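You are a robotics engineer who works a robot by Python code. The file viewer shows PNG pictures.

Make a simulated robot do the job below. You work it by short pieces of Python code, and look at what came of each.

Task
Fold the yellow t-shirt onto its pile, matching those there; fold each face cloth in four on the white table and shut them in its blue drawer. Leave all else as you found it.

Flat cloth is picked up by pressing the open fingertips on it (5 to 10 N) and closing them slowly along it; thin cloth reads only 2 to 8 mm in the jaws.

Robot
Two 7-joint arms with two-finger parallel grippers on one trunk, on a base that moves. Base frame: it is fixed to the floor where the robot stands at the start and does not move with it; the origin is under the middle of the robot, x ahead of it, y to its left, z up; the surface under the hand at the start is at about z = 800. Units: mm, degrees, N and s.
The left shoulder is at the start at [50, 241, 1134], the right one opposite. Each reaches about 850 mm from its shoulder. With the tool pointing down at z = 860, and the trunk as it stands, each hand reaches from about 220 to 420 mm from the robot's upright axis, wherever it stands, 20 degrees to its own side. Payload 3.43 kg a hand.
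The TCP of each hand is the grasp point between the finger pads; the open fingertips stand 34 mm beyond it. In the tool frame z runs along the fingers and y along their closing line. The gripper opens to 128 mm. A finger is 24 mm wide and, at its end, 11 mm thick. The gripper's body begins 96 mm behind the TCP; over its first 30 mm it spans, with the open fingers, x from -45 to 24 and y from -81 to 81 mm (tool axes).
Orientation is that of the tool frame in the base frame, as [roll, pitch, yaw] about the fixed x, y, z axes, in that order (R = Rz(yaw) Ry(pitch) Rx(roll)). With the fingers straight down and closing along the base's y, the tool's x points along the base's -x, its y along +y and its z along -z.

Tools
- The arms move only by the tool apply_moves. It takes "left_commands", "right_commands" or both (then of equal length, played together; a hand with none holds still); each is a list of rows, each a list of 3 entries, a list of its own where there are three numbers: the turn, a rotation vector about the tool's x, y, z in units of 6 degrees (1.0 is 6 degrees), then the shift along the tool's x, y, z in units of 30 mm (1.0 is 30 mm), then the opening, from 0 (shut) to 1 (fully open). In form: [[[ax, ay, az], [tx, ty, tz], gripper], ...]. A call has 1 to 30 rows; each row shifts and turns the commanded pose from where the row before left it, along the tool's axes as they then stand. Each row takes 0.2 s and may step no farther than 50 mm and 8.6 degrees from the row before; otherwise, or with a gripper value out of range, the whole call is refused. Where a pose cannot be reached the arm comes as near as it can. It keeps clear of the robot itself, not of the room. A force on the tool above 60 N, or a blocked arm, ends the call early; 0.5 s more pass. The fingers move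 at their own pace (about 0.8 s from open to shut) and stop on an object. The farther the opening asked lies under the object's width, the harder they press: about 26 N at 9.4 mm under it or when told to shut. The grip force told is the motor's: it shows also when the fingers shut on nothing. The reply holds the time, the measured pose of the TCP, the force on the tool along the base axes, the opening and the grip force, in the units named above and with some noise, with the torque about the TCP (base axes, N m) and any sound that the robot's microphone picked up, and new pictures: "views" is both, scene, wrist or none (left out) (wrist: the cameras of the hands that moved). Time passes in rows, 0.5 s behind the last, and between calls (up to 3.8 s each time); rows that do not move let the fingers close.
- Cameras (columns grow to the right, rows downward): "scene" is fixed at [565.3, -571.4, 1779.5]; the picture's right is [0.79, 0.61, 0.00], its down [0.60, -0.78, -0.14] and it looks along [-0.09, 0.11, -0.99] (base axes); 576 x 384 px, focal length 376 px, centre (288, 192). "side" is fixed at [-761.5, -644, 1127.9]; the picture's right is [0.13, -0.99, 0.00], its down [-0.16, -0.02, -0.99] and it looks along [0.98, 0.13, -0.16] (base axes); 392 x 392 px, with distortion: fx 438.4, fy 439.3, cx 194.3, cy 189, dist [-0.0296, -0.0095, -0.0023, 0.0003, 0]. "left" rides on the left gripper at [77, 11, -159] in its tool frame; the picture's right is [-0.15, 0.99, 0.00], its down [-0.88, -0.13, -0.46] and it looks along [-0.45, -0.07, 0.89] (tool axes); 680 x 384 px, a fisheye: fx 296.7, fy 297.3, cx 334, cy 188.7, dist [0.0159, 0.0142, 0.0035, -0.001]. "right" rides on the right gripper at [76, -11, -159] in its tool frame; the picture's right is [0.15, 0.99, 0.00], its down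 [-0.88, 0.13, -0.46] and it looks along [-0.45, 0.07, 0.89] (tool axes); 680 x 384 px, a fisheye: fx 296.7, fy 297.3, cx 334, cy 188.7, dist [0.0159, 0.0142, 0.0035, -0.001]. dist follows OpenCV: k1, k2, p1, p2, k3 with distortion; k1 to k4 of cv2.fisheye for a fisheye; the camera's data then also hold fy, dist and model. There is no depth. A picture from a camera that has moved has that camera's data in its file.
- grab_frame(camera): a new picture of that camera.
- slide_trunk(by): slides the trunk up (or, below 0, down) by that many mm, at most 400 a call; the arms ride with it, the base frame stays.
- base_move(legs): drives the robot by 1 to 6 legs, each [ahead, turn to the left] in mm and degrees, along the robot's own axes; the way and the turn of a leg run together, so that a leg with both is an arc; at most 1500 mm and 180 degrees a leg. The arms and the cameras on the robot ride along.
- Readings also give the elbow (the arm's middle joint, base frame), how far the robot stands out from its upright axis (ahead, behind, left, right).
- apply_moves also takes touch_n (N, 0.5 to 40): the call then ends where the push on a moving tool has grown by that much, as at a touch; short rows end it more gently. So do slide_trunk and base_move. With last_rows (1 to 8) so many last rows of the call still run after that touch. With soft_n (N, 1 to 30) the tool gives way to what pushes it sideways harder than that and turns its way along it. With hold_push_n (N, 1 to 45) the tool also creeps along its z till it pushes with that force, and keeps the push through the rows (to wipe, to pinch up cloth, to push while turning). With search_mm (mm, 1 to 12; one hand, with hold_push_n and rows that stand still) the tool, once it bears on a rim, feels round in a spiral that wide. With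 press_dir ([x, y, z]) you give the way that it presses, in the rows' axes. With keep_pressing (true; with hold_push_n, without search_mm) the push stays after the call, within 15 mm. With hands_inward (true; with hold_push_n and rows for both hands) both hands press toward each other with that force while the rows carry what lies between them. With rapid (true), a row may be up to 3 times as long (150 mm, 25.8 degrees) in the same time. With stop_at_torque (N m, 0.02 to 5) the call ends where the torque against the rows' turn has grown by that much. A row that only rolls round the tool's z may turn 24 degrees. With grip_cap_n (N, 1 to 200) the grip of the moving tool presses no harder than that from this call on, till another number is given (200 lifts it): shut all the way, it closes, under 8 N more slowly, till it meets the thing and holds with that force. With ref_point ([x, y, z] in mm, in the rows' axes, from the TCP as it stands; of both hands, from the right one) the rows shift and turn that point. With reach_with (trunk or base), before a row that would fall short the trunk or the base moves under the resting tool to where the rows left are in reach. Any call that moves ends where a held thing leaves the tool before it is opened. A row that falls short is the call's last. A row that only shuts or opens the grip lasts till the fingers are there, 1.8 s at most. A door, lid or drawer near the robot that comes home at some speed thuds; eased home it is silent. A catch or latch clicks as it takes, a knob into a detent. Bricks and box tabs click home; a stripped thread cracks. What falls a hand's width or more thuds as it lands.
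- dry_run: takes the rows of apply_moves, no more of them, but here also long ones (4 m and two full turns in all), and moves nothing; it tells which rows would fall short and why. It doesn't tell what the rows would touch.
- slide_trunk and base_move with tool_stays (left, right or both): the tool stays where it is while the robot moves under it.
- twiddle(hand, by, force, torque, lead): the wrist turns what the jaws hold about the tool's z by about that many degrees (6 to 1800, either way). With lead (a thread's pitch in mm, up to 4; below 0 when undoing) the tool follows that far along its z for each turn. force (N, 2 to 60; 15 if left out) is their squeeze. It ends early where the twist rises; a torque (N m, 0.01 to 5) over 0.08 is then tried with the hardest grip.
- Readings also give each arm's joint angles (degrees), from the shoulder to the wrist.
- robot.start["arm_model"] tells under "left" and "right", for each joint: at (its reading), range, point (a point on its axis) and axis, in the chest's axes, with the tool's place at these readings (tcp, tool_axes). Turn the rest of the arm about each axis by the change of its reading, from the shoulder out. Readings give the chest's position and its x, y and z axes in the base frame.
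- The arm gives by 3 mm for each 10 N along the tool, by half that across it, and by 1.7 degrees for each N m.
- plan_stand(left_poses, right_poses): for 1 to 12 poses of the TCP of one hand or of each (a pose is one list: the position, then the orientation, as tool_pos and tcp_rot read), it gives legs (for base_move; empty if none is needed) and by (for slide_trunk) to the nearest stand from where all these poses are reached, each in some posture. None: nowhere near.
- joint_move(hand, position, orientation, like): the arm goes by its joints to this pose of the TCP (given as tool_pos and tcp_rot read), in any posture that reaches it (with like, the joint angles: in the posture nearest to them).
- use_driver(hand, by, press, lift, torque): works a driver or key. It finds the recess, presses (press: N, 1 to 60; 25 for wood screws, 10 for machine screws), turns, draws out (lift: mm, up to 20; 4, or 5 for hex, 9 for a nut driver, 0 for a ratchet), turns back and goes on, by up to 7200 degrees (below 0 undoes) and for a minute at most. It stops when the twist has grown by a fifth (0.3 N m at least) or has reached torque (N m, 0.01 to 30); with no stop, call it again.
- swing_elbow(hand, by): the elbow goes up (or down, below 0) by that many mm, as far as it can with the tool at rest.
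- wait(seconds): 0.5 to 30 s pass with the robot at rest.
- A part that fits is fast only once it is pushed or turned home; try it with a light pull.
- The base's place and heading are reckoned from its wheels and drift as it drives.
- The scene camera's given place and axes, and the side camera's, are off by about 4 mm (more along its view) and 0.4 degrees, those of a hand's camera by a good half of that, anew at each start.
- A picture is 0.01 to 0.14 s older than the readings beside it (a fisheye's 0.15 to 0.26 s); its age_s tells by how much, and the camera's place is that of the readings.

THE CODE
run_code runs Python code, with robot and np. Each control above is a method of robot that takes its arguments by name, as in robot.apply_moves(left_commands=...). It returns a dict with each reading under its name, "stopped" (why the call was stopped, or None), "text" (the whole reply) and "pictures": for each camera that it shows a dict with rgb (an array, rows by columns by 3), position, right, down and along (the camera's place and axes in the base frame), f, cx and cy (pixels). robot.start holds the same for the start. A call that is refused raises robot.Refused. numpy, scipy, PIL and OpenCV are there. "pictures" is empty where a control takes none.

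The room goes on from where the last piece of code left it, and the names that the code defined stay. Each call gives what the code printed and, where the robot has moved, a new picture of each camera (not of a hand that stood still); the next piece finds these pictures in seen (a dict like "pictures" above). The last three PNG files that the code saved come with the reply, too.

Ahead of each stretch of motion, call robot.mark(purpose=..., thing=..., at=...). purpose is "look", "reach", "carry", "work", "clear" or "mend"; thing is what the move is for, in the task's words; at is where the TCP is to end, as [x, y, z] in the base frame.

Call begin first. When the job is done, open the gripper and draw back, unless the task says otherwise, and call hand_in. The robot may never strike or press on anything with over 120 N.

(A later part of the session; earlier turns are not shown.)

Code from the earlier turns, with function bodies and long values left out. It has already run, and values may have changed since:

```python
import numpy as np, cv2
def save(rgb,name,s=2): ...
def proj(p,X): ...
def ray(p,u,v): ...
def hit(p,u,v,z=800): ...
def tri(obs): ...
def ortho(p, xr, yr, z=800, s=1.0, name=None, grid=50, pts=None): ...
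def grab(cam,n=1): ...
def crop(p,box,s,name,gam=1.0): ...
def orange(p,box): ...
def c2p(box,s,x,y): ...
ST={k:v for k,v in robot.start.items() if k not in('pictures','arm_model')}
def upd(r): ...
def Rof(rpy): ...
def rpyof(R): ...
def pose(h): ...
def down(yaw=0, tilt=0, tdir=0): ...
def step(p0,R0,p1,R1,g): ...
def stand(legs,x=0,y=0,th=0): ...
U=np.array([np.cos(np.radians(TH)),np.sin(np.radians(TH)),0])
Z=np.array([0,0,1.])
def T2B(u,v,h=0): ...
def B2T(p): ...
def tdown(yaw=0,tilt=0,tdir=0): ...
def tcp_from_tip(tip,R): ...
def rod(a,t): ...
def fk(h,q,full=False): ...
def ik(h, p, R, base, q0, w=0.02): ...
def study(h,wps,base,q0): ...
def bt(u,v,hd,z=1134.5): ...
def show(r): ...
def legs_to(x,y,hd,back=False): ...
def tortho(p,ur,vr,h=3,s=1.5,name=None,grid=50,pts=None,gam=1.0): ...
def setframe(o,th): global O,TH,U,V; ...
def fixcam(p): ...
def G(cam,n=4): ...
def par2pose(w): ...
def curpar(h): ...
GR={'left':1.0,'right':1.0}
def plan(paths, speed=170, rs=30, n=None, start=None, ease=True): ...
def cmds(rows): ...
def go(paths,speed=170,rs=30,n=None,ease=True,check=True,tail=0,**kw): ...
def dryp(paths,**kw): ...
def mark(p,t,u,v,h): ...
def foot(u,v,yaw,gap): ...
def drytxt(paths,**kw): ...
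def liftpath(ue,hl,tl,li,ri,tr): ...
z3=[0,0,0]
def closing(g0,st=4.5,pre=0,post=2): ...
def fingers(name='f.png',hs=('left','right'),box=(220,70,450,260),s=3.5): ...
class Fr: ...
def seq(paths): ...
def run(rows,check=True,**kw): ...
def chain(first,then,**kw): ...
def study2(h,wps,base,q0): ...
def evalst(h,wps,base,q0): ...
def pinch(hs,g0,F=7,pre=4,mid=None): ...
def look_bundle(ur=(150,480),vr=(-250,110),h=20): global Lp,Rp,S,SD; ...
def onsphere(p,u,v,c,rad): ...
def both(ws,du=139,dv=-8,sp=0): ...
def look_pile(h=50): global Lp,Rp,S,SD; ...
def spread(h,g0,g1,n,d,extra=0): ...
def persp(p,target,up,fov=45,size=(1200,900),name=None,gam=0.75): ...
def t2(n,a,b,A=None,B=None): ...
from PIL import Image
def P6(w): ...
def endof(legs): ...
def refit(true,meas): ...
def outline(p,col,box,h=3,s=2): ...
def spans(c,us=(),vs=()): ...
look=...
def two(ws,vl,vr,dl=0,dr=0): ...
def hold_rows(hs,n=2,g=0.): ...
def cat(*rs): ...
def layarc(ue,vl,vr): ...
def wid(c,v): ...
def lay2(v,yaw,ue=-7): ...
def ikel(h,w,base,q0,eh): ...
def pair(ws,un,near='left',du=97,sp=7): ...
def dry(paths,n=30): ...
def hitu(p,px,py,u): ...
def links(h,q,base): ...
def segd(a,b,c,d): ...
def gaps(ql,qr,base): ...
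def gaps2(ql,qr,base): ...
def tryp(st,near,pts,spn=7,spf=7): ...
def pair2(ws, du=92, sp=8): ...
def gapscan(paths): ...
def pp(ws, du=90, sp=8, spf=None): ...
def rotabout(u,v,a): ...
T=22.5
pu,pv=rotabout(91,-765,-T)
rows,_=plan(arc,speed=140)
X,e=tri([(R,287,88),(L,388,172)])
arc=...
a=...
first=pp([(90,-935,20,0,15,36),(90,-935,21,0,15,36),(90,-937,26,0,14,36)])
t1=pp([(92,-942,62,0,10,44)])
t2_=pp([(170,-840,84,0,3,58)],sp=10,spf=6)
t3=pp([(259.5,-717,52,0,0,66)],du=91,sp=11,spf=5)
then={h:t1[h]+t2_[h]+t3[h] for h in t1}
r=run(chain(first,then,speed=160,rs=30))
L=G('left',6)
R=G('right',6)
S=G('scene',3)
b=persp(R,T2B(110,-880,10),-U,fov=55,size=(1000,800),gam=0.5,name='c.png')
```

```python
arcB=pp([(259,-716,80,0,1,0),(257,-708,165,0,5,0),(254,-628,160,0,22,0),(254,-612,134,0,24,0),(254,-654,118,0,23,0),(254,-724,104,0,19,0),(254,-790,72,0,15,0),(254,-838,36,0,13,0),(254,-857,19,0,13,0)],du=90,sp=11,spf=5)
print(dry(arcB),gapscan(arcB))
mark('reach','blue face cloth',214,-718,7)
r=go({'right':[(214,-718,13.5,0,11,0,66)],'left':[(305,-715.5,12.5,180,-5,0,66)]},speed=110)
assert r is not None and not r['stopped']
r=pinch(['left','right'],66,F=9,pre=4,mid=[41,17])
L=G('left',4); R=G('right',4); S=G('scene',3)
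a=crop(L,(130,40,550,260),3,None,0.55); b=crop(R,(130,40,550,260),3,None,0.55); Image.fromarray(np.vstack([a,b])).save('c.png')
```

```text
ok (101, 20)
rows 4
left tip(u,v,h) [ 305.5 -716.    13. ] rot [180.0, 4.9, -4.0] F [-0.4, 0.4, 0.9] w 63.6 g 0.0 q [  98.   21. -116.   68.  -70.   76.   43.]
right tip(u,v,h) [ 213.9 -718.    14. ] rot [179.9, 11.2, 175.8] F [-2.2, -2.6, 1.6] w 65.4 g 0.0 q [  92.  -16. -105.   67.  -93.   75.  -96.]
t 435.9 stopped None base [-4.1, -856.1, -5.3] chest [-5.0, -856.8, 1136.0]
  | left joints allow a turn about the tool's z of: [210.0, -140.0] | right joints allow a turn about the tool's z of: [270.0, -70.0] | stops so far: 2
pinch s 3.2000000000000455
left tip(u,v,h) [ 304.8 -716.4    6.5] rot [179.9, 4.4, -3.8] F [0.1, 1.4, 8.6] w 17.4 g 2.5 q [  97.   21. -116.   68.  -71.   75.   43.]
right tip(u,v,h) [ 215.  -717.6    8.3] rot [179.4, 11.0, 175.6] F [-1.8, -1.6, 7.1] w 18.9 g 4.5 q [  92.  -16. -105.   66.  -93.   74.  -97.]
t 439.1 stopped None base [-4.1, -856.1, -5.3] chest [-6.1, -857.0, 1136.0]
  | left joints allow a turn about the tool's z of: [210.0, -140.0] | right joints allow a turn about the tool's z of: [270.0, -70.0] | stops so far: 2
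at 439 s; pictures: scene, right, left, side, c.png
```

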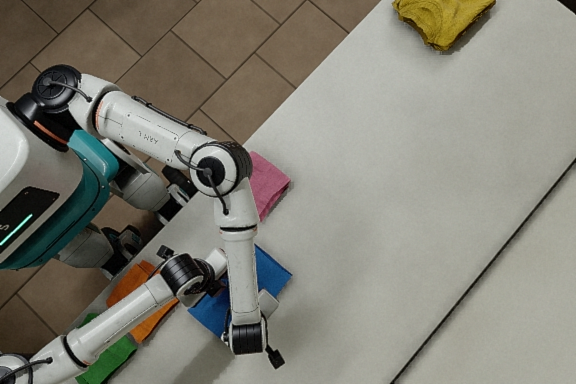

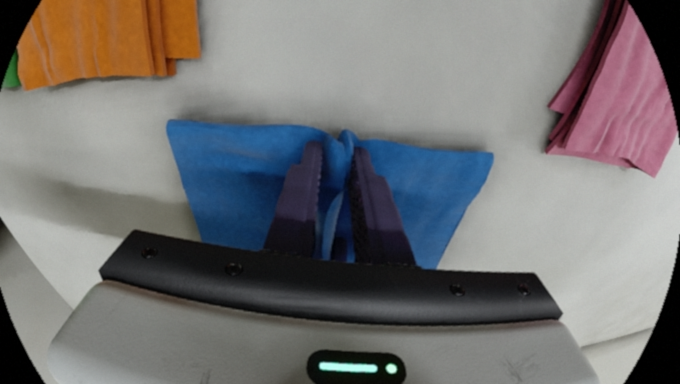

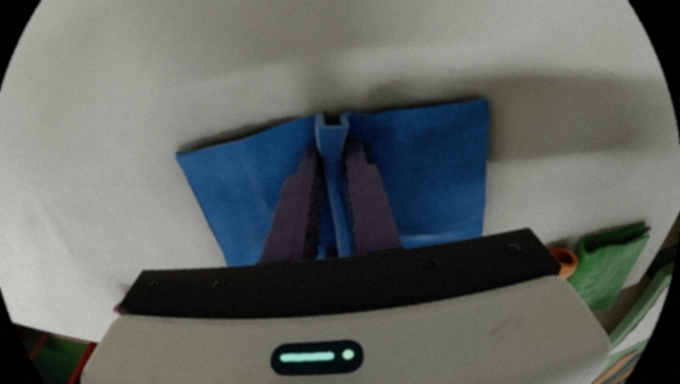

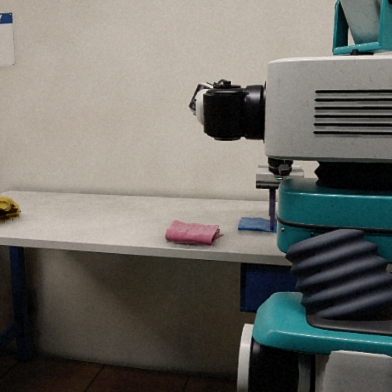

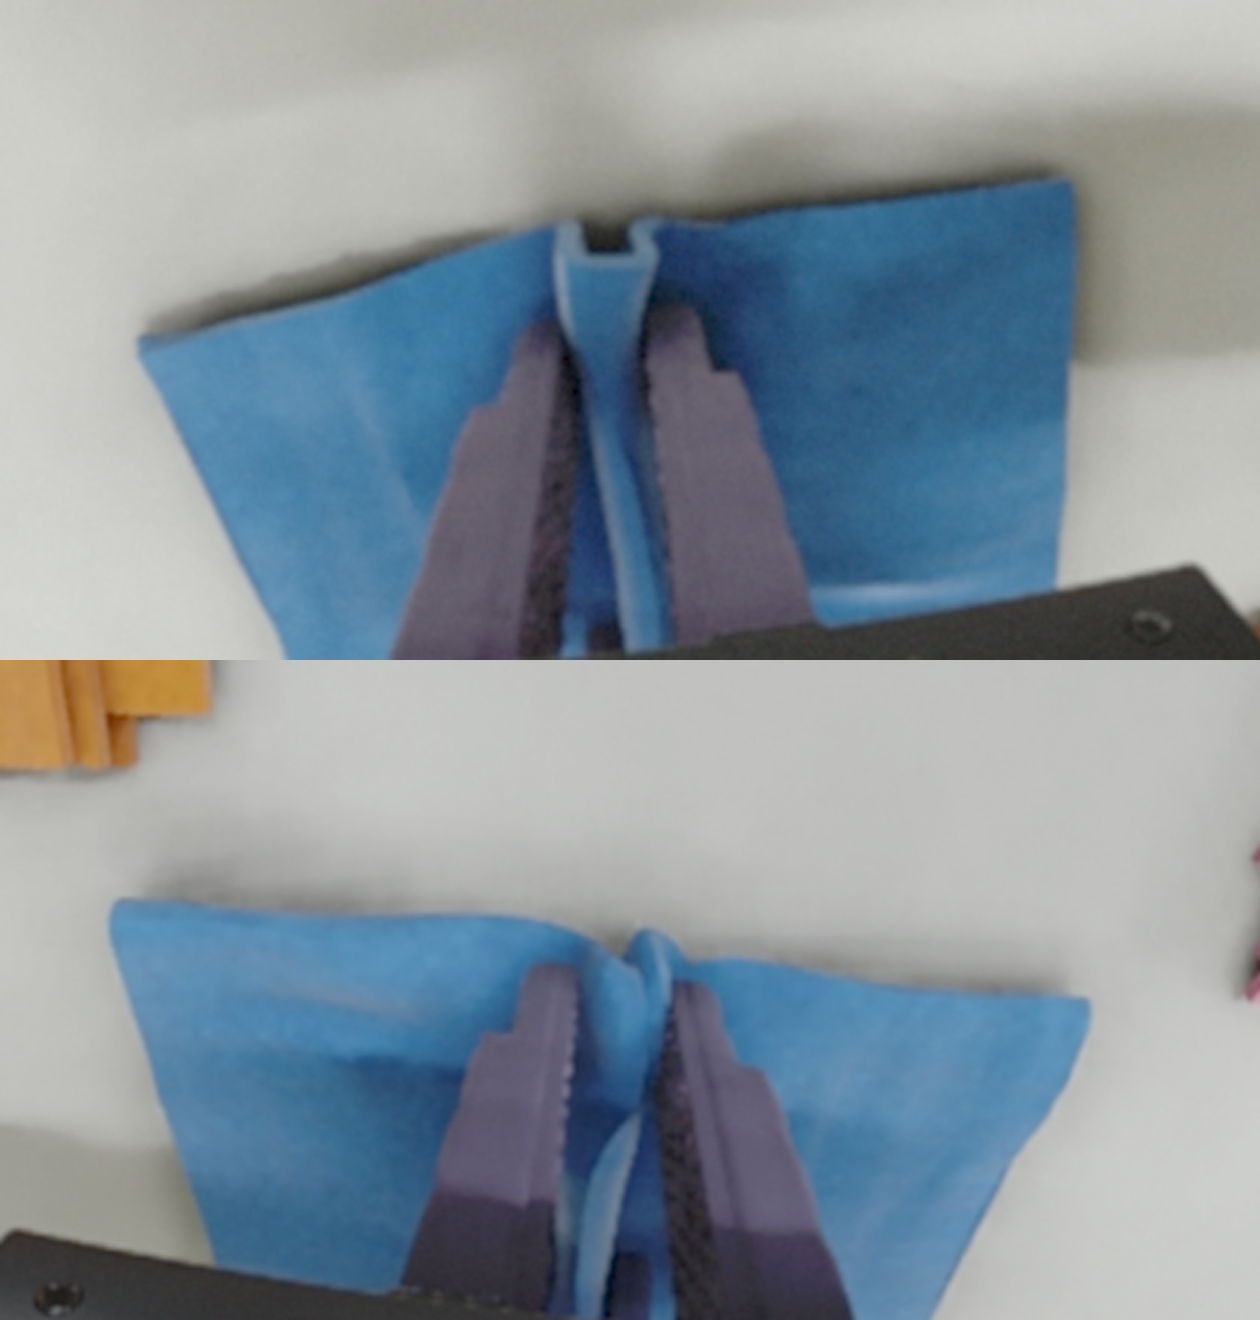

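```python
mark('work','blue face cloth',209,-857,19)
arcB=pp([(260,-716,80,0,1,0),(260,-708,166,0,5,0),(259,-630,162,0,22,0),(258,-616,134,0,24,0),(257,-656,118,0,23,0),(256,-724,104,0,19,0),(255,-790,72,0,15,0),(255,-838,36,0,13,0),(255,-857,21,0,13,0)],du=90,sp=11,spf=5)
rows,_=plan(arcB,speed=125); print(len(rows['left']))
r=run(cat(hold_rows(['left','right'],3),rows))
if r is not None:
    L=G('left',6); R=G('right',6); S=G('scene',3)
    look(box=((140,380),(-960,-640)),h=12,s=2,cams=(S,L,R))
    a=persp(L,T2B(280,-790,10),-U,fov=60,size=(1000,600),gam=0.5); b=persp(R,T2B(240,-790,10),U,fov=60,size=(1000,600),gam=0.5); Image.fromarray(np.vstack([a['rgb'],b['rgb']])).save('c.png')
```

```text
24
rows 27
left tip(u,v,h) [ 299.1 -856.2   16. ] rot [-166.8, 5.1, -3.7] F [0.9, 1.9, 2.7] w 8.4 g 24.9 q [  91.  -14. -115.   33.  -73.   90.   46.]
right tip(u,v,h) [ 211.1 -856.4   19.5] rot [167.2, 10.7, 175.1] F [-0.8, 1.5, 1.4] w 9.3 g 24.0 q [  92.   21. -103.  103. -100.   63.  -96.]
t 445.7 stopped None base [-4.1, -856.1, -5.3] chest [-5.2, -856.8, 1137.6]
  | left joints allow a turn about the tool's z of: [210.0, -120.0] | right joints allow a turn about the tool's z of: [300.0, -70.0] | stops so far: 2
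at 446 s; pictures: scene, right, left, side, o.png, c.png
```

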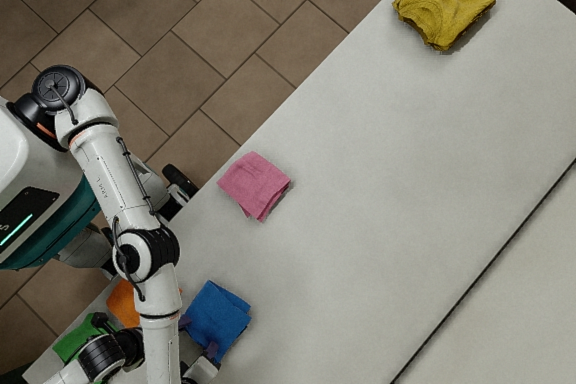

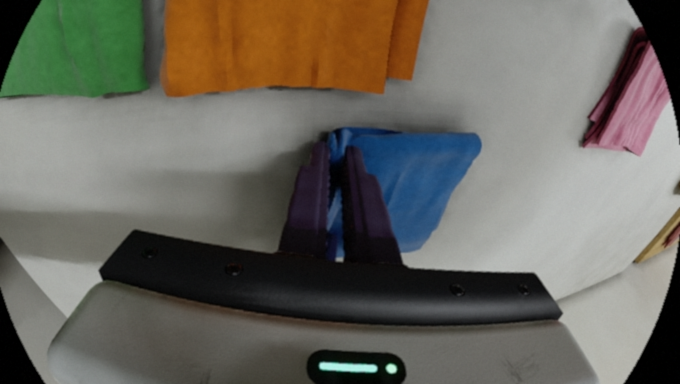

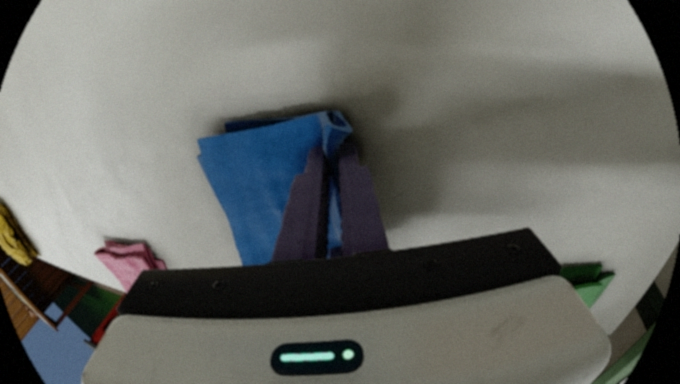

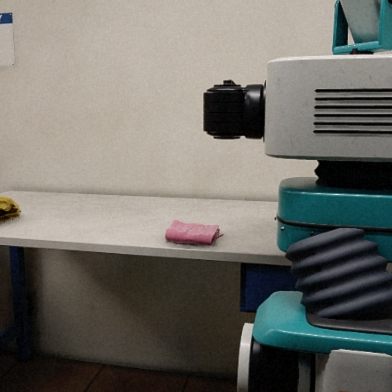

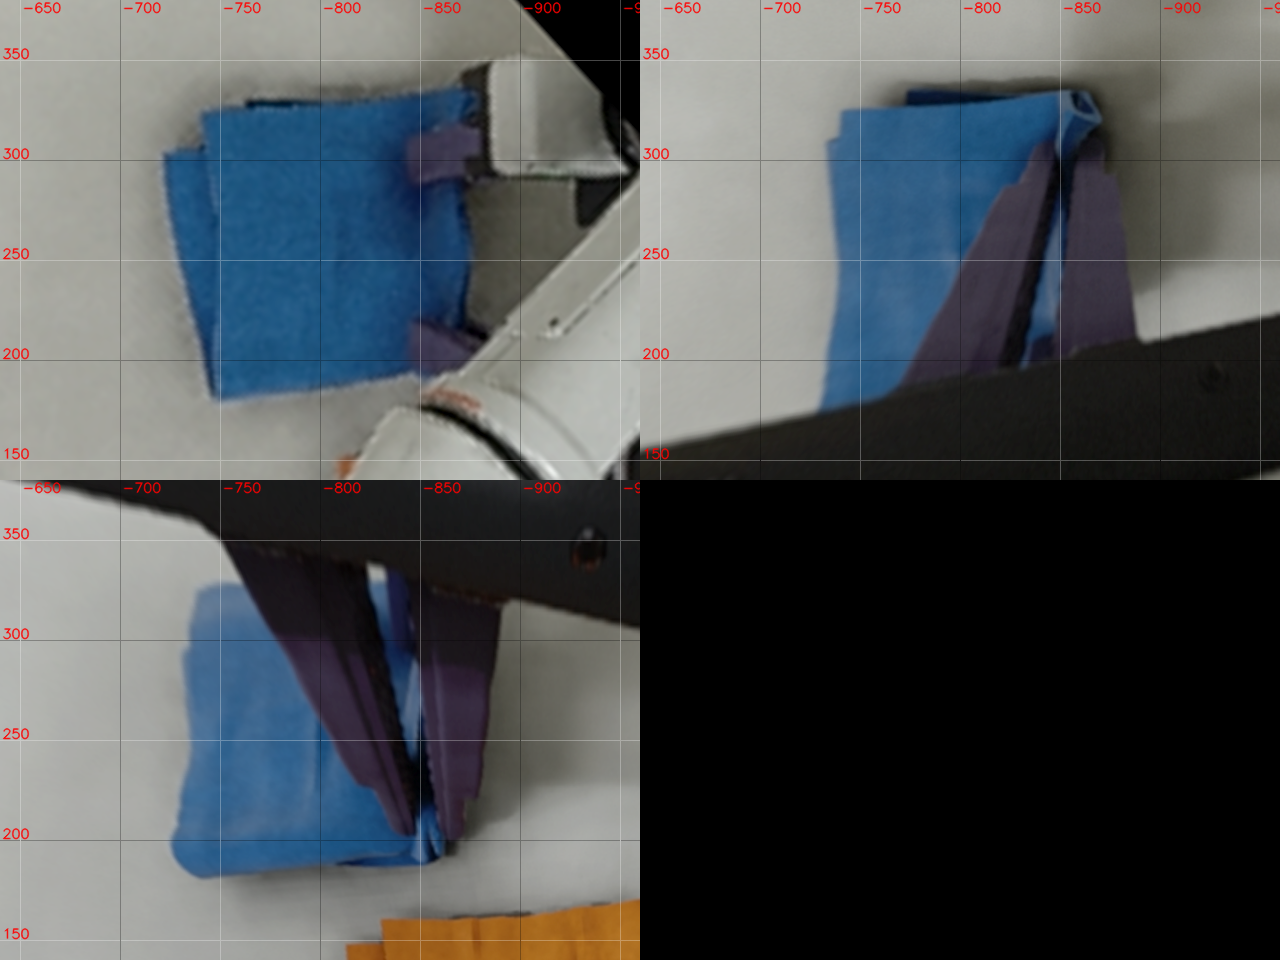

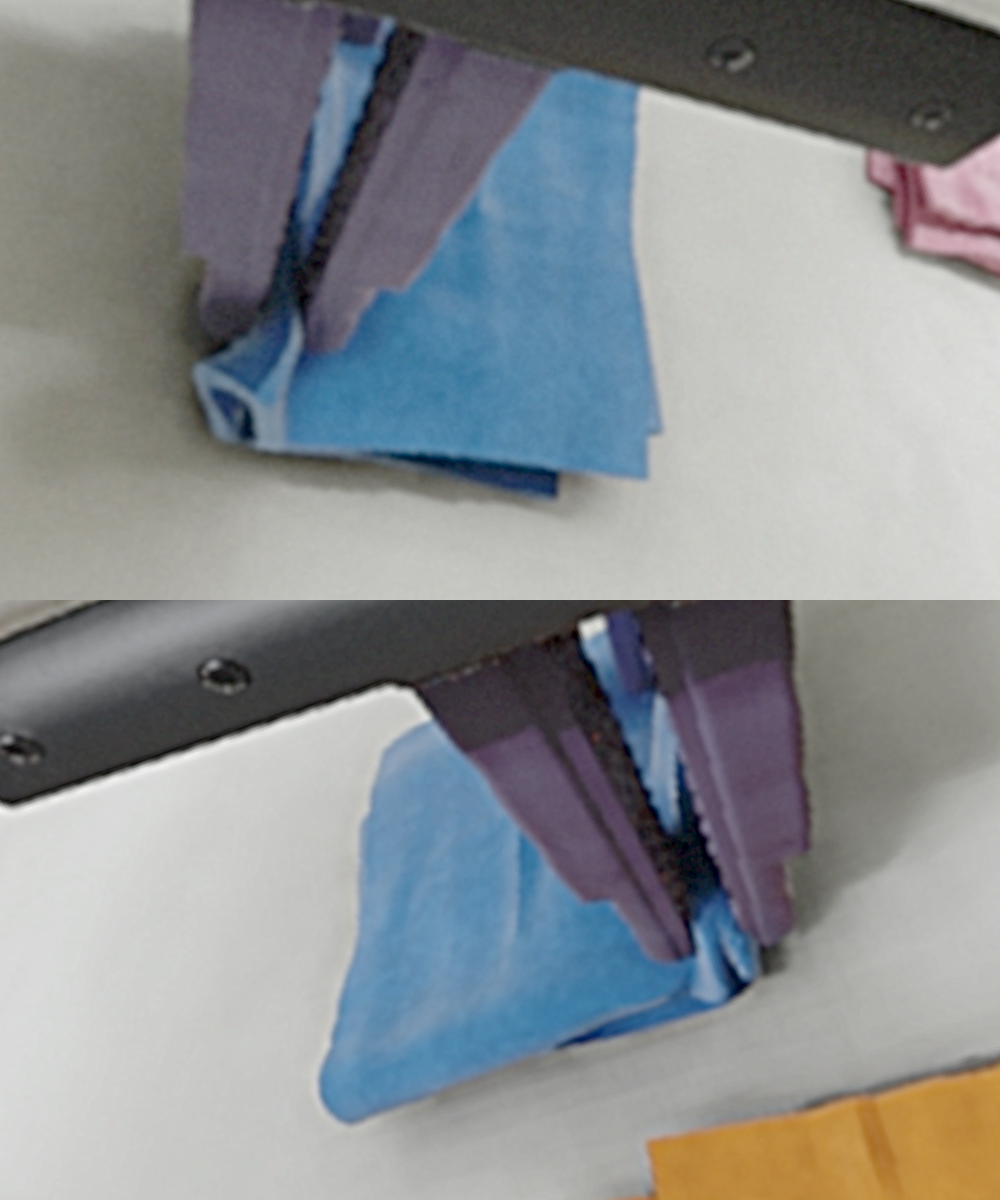

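```python
mark('mend','blue face cloth',292,-712,40)
c=curpar('left')
first={'left':[(299,-857,17,180,-5,13,36),(299,-857,18,180,-5,13,36),(299,-859,24,180,-5,12,36)]}
then={'left':[(300,-858,62,180,-4,8,36),(298,-770,70,180,-2,2,20),(294,-700,42,180,0,0,12)]}
r=run(chain(first,then,speed=140,rs=30))
L=G('left',8); R=G('right',6); S=G('scene',4)
a=tortho(S,(150,380),(-930,-650),8,2.3,gam=0.7,grid=25); b=tortho(L,(150,380),(-930,-650),8,2.3,gam=0.55,grid=25); Image.fromarray(np.hstack([a,b])).save('o.png')
a=persp(L,T2B(285,-790,10),-U,fov=60,size=(1100,750),gam=0.5,name='c.png')
```

```text
rows 13
left tip(u,v,h) [ 293.5 -699.7   40.7] rot [179.7, 0.3, -3.9] F [-1.1, 0.4, 0.2] w 11.4 g 0.1 q [ 103.   29. -115.   81.  -75.   74.   49.]
right tip(u,v,h) [ 211.  -856.6   19.4] rot [167.3, 10.7, 175.1] F [-0.9, 1.3, 0.9] w 9.3 g 24.1 q [  92.   21. -103.  103. -100.   63.  -96.]
t 448.9 stopped None base [-4.1, -856.1, -5.3] chest [-5.1, -856.8, 1135.8]
  | left joints allow a turn about the tool's z of: [220.0, -130.0] | stops so far: 2
at 449 s; pictures: scene, left, side, o.png, c.png
```

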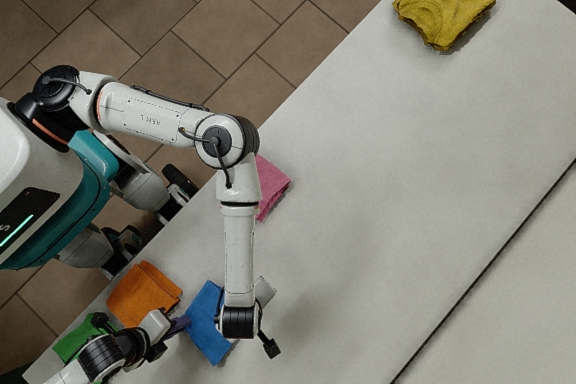

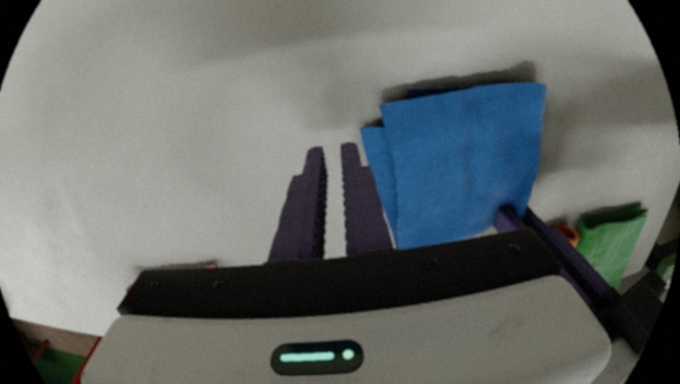

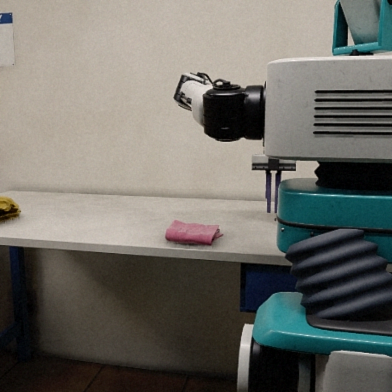

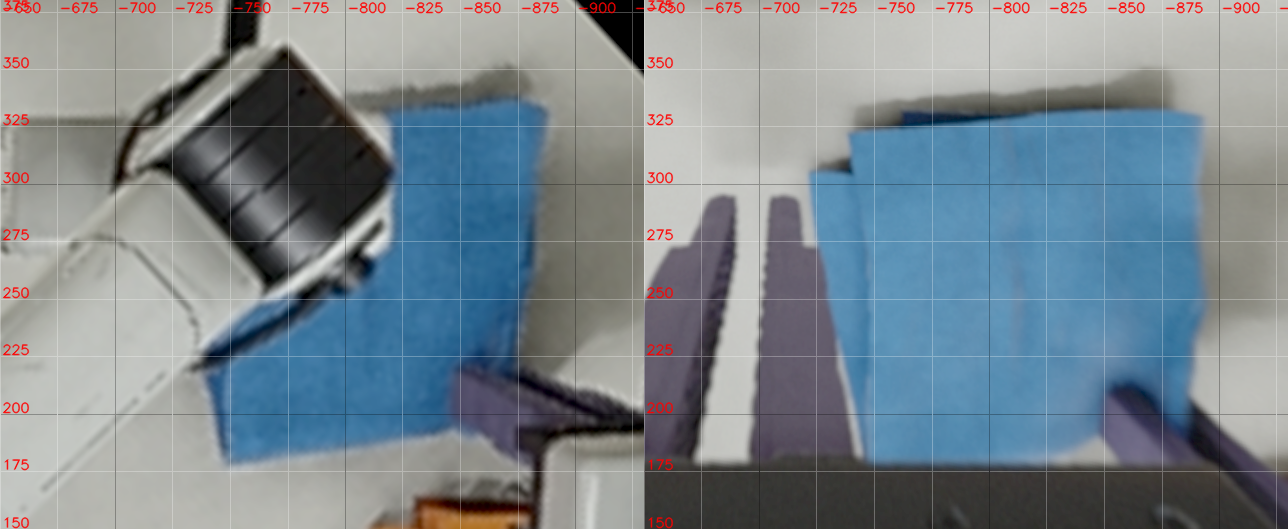

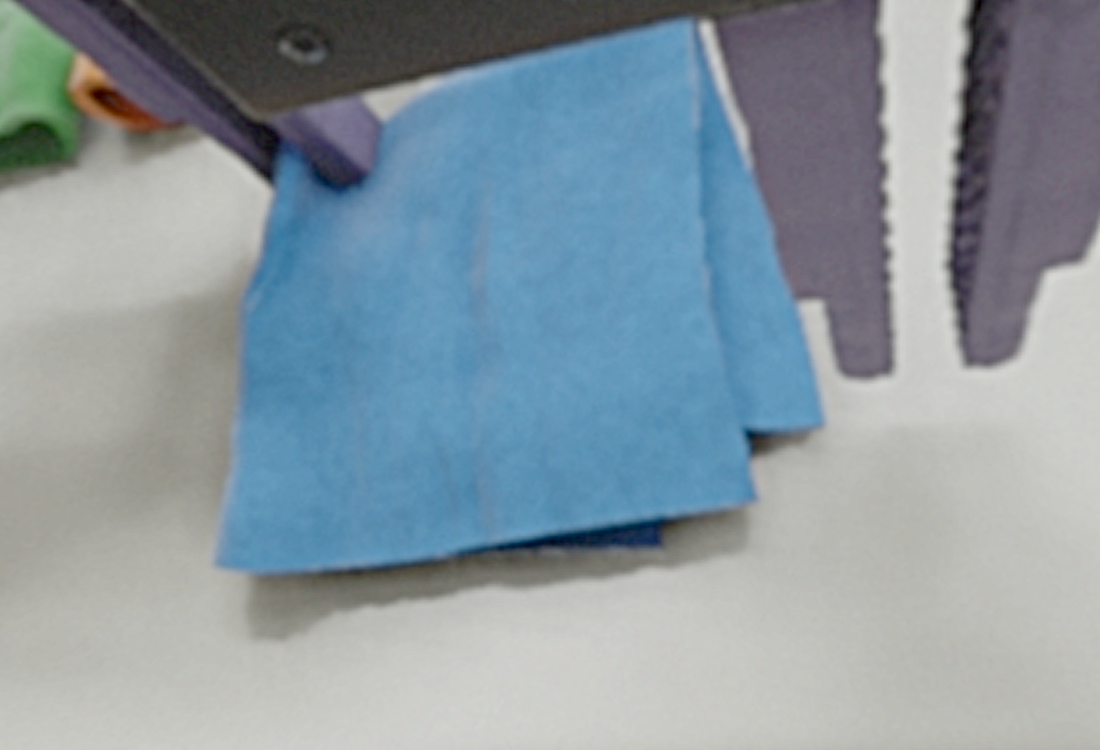

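```python
r=go({'left':[(292,-714,24,180,0,0,12),(292,-718,8,180,0,0,12)]},speed=80)
assert r is not None and not r['stopped']
c=curpar('left')
rows,_=plan({'left':[(c[0]+15,c[1]-25,c[2],*c[3:],12)]},speed=35)
r=run(cat(hold_rows(['left'],3,12/128),rows),hold_push_n=4.5)
L=G('left',8); R=G('right',6); S=G('scene',4)
a=tortho(S,(150,380),(-930,-650),8,2.3,gam=0.7,grid=25); b=tortho(L,(150,380),(-930,-650),8,2.3,gam=0.55,grid=25); Image.fromarray(np.hstack([a,b])).save('o.png')
a=persp(L,T2B(295,-790,10),-U,fov=60,size=(1100,750),gam=0.5,name='c.png')
```

```text
rows 5
left tip(u,v,h) [ 292.  -718.1    8.3] rot [-179.9, -0.1, -3.9] F [-1.6, 0.7, -0.2] w 11.4 g 0.0 q [  99.   26. -116.   80.  -77.   70.   51.]
right tip(u,v,h) [ 211.  -856.6   19.4] rot [167.3, 10.7, 175.1] F [-0.9, 1.4, 1.0] w 9.3 g 24.2 q [  92.   21. -103.  103. -100.   63.  -96.]
t 450.4 stopped None base [-4.1, -856.1, -5.3] chest [-5.1, -856.8, 1135.8]
  | left joints allow a turn about the tool's z of: [220.0, -130.0] | stops so far: 2
rows 10
left tip(u,v,h) [ 307.4 -742.5    3.7] rot [-180.0, 0.0, -3.9] F [-1.7, 1.1, 4.2] w 11.1 g 0.0 q [  97.   20. -115.   72.  -76.   71.   50.]
right tip(u,v,h) [ 210.8 -856.6   19.5] rot [167.3, 10.7, 175.0] F [-0.7, 1.3, 0.7] w 9.3 g 24.4 q [  92.   21. -103.  103. -100.   63.  -96.]
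t 452.7 stopped None base [-4.1, -856.1, -5.3] chest [-5.4, -856.8, 1135.8]
  | left joints allow a turn about the tool's z of: [220.0, -130.0] | stops so far: 2
at 453 s; pictures: scene, left, side, o.png, c.png
```

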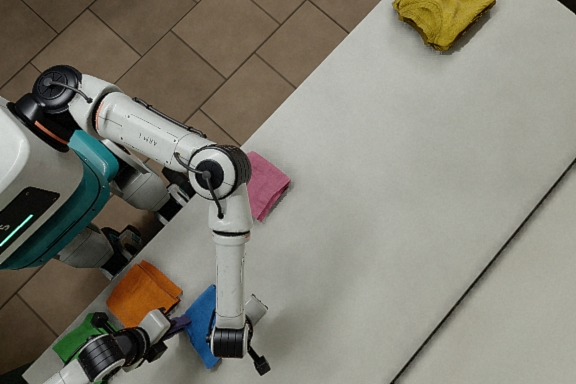

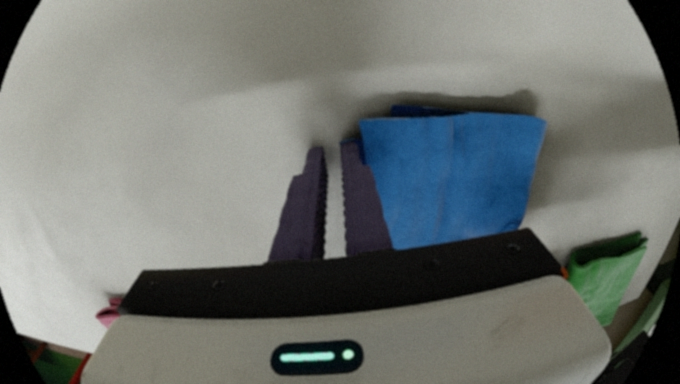

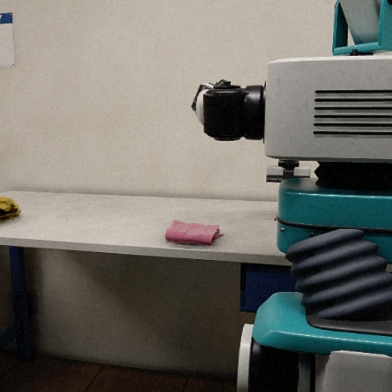

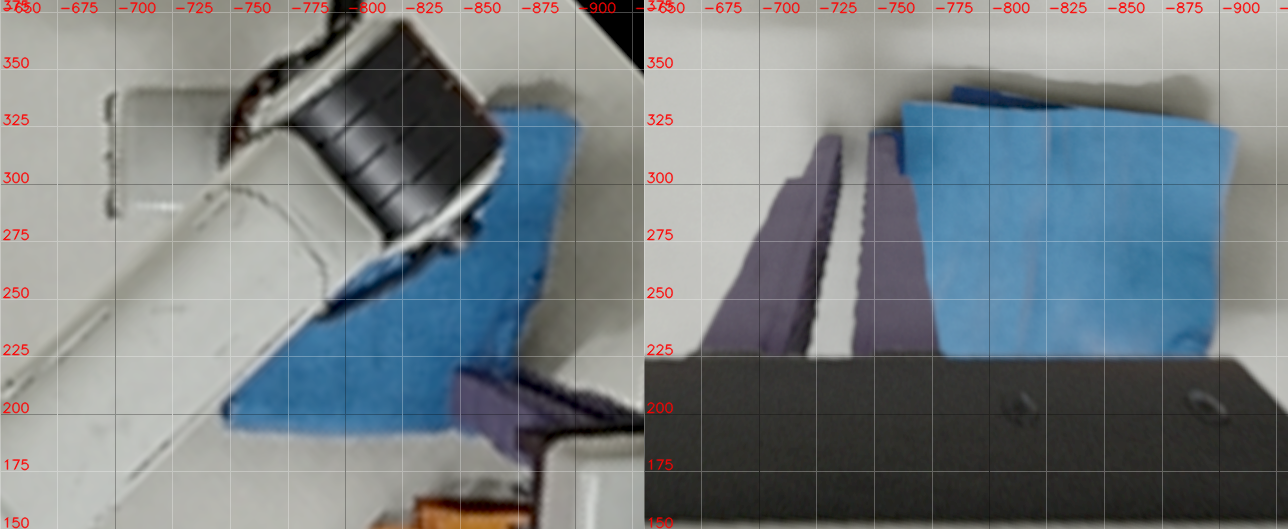

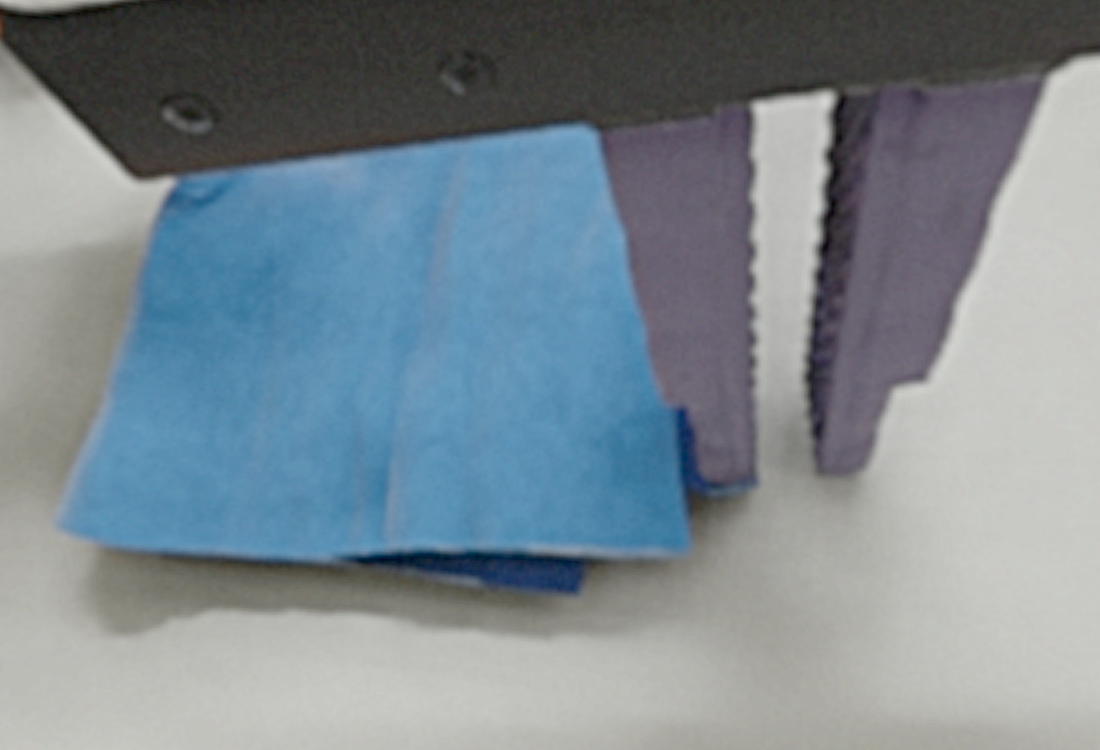

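```python
print(curpar('left'),curpar('right'),endof([]))
```

```text
[ 307.37922951 -742.47663768    3.7        -179.84616678   -0.
    0.        ] [ 2.10790273e+02 -8.56580748e+02  1.95085273e+01  2.48005991e-01
  1.07328633e+01  1.25976232e+01] [-243.8 -859.3   -1.2]
at 453 s; pictures: none, as the robot has not moved
```

```python
print(GR,z3)
S=G('scene');L=G('left');R=G('right')
Image.fromarray(np.vstack([L['rgb'],R['rgb']])).save('h.png')
tortho(S,(-150,450),(-1300,-350),15,1.3,'s.png',50);
```

```text
(p, ur, vr, h=3, s=1.5, name=None, grid=50, pts=None, gam=1.0)
{'left': 0.09375, 'right': 0.0} [0, 0, 0]
at 453 s; pictures: h.png, s.png
```

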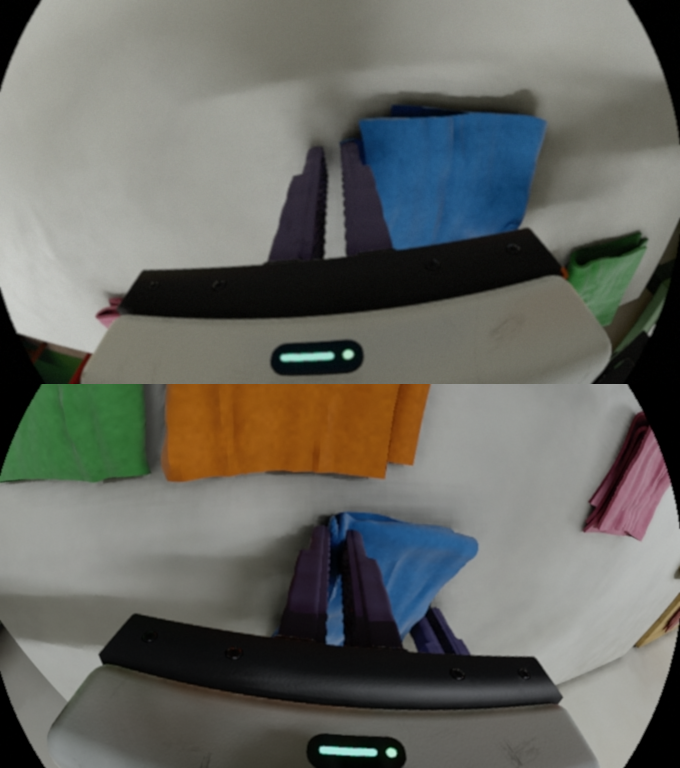

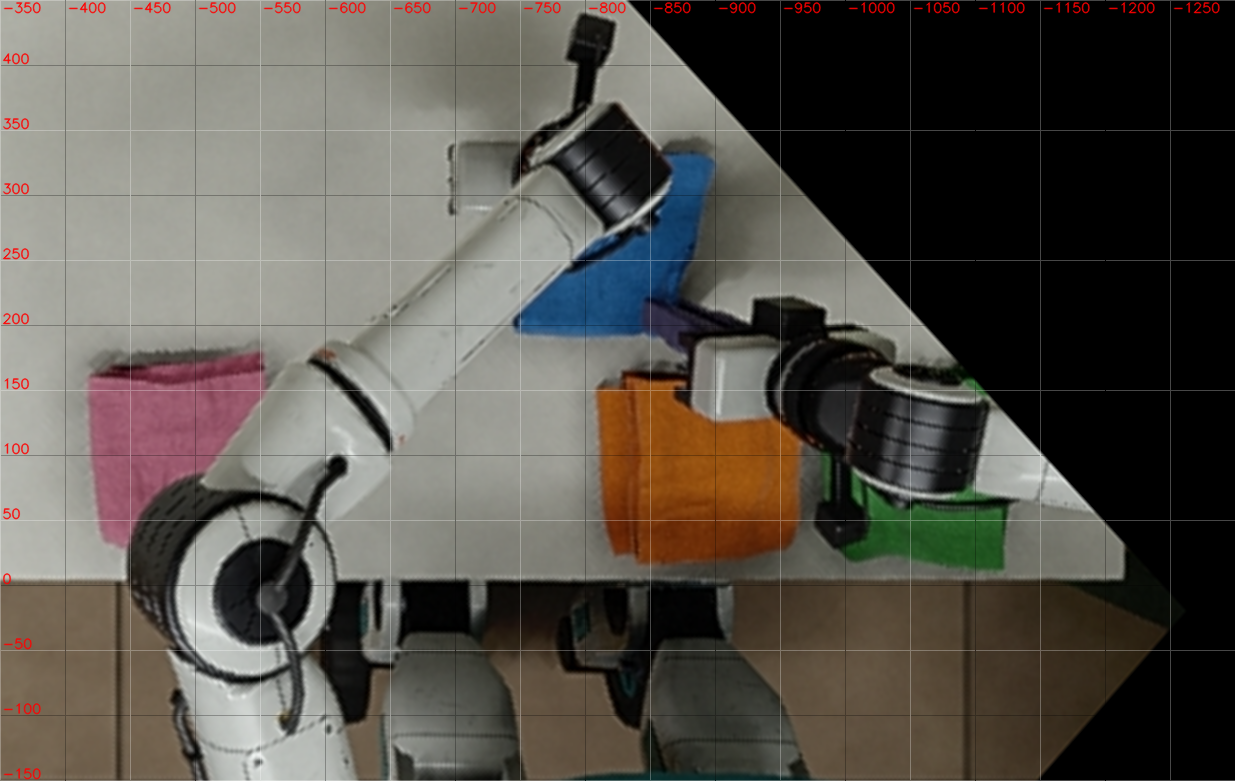

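```python
mark('clear','blue face cloth',300,-770,100)
first={'left':[(307,-742,12,180,0,0,12),(307,-742,22,180,0,0,12),(307,-742,30,180,0,0,14),(307,-742,36,180,0,0,18)],
       'right':[(211,-857,18,0,11,13,24),(211,-857,18,0,11,13,36),(211,-857,19,0,11,13,36),(210,-859,26,0,11,13,36)]}
then={'left':[(300,-742,70,180,0,0,40),(270,-745,110,180,0,0,60)],'right':[(203,-868,65,0,10,11,36),(165,-960,130,0,8,5,60)]}
rows=chain(first,then,speed=150)
r=run(rows)
S=G('scene');L=G('left');R=G('right')
look(((120,400),(-960,-680)),h=12,s=2.2)
Image.fromarray(np.vstack([L['rgb'],R['rgb']])).save('h.png')
```

```text
rows 12
left tip(u,v,h) [ 269.9 -745.9  108.5] rot [-179.8, -0.1, -4.3] F [-0.8, -0.4, -1.4] w 59.1 g 0.0 q [ 109.   25. -110.   85.  -72.   80.   56.]
right tip(u,v,h) [ 164.5 -959.9  129.5] rot [174.9, 8.1, 175.3] F [-1.6, 0.4, 0.1] w 60.0 g 0.1 q [ 106.   36.  -97.  117.  -84.   80. -100.]
t 455.6 stopped None base [-4.1, -856.1, -5.3] chest [-4.8, -856.6, 1136.6]
  | left joints allow a turn about the tool's z of: [230.0, -120.0] | right joints allow a turn about the tool's z of: [290.0, -70.0] | stops so far: 2
at 456 s; pictures: scene, right, left, side, o.png, h.png
```

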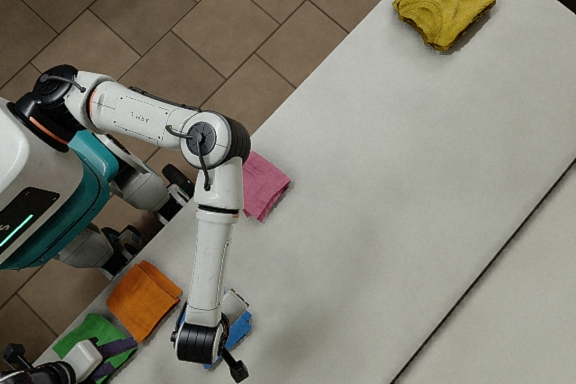

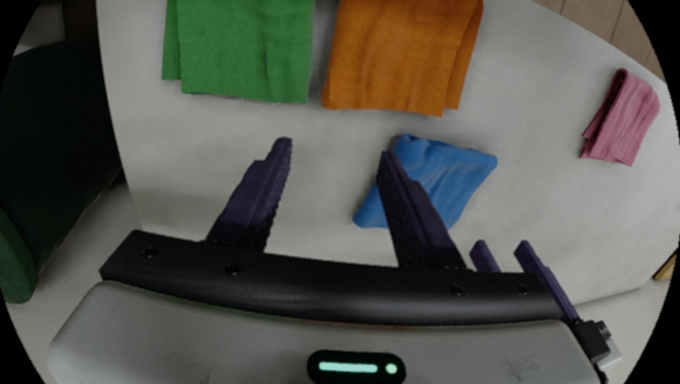

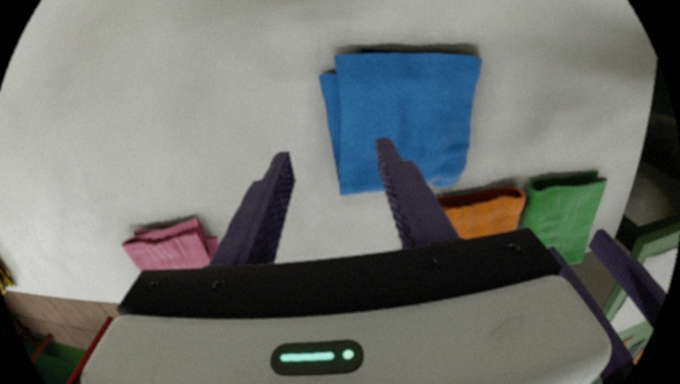

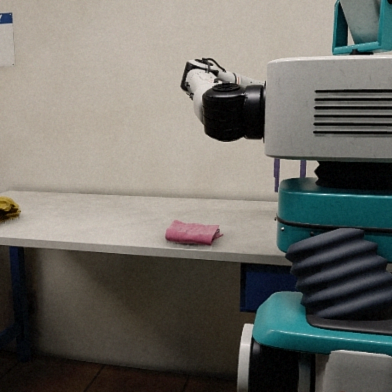

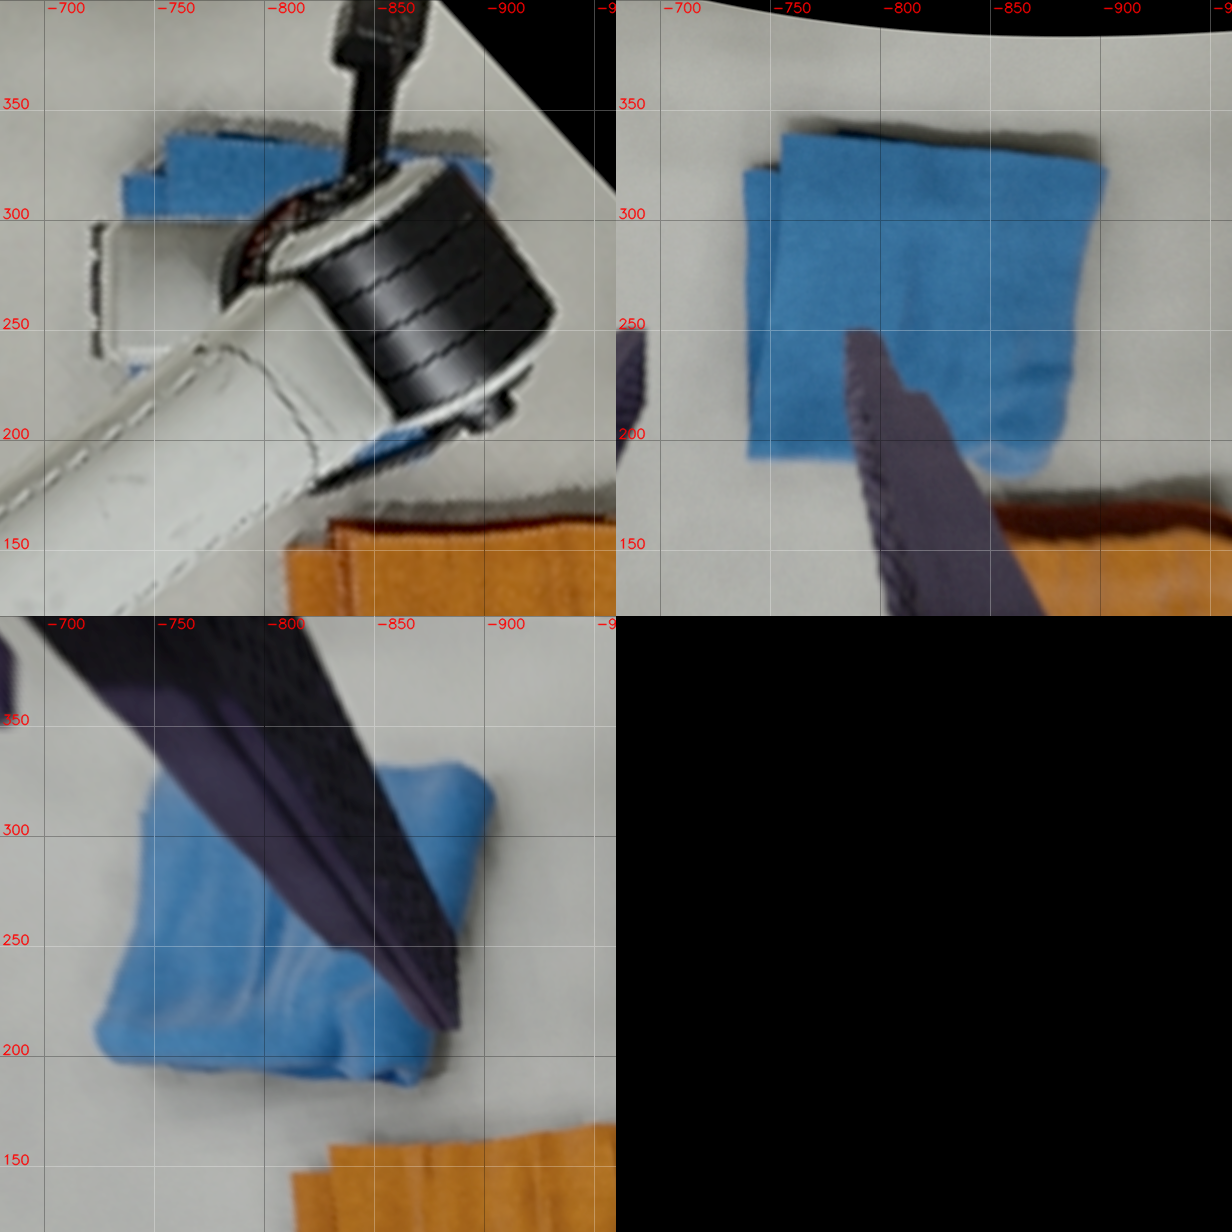

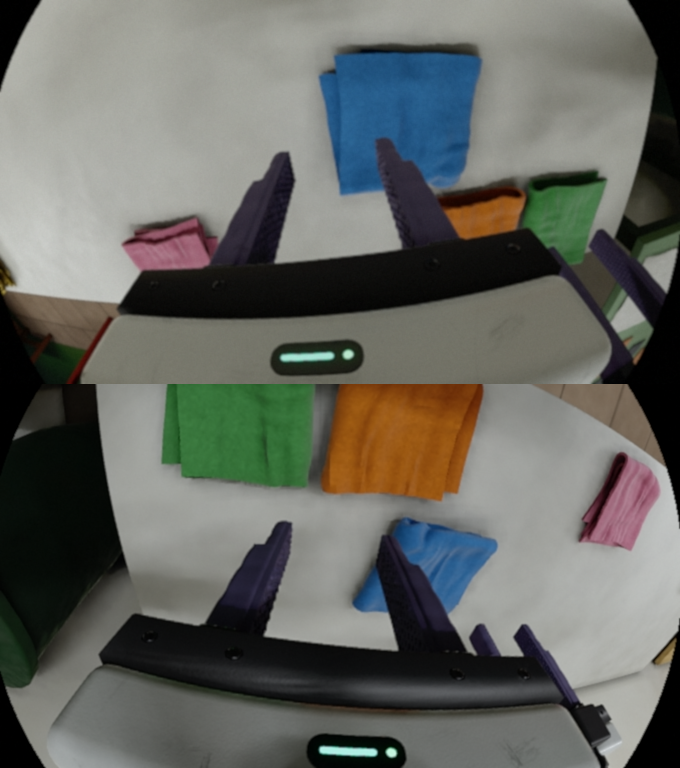

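```python
L=G('left',8);R=G('right',8)
persp(L,T2B(290,-815,10),U+0.3*Z,fov=48,size=(1200,900),name='a.png',gam=0.6)
persp(R,T2B(230,-815,10),Z,fov=42,size=(1200,900),name='b.png',gam=0.6)
print(np.round(B2T(np.array(L['position']))),np.round(B2T(np.array(R['position']))),ST['clock'])
print(robot.start.keys())
print([ (k,v) for k,v in ST.items() if 'stands' in k])
```

```text
[ 346. -758.  302.] [  61. -988.  309.] 455.6
dict_keys(['stopped', 'text', 'clock', 'left_tool_pos', 'left_tcp_rot', 'left_contact_force', 'left_ft_torque', 'left_width', 'left_grasp_force', 'left_joint angles', 'left_elbow', 'right_tool_pos', 'right_tcp_rot', 'right_contact_force', 'right_ft_torque', 'right_width', 'right_grasp_force', 'right_joint angles', 'right_elbow', 'trunk travel left (down, up)', 'robot x, y, heading', 'stands out', 'chest position', 'chest axes', 'pictures', 'arm_model'])
[('stands out', [610.0, 280.0, 430.0, 470.0])]
at 456 s; pictures: a.png, b.png
```

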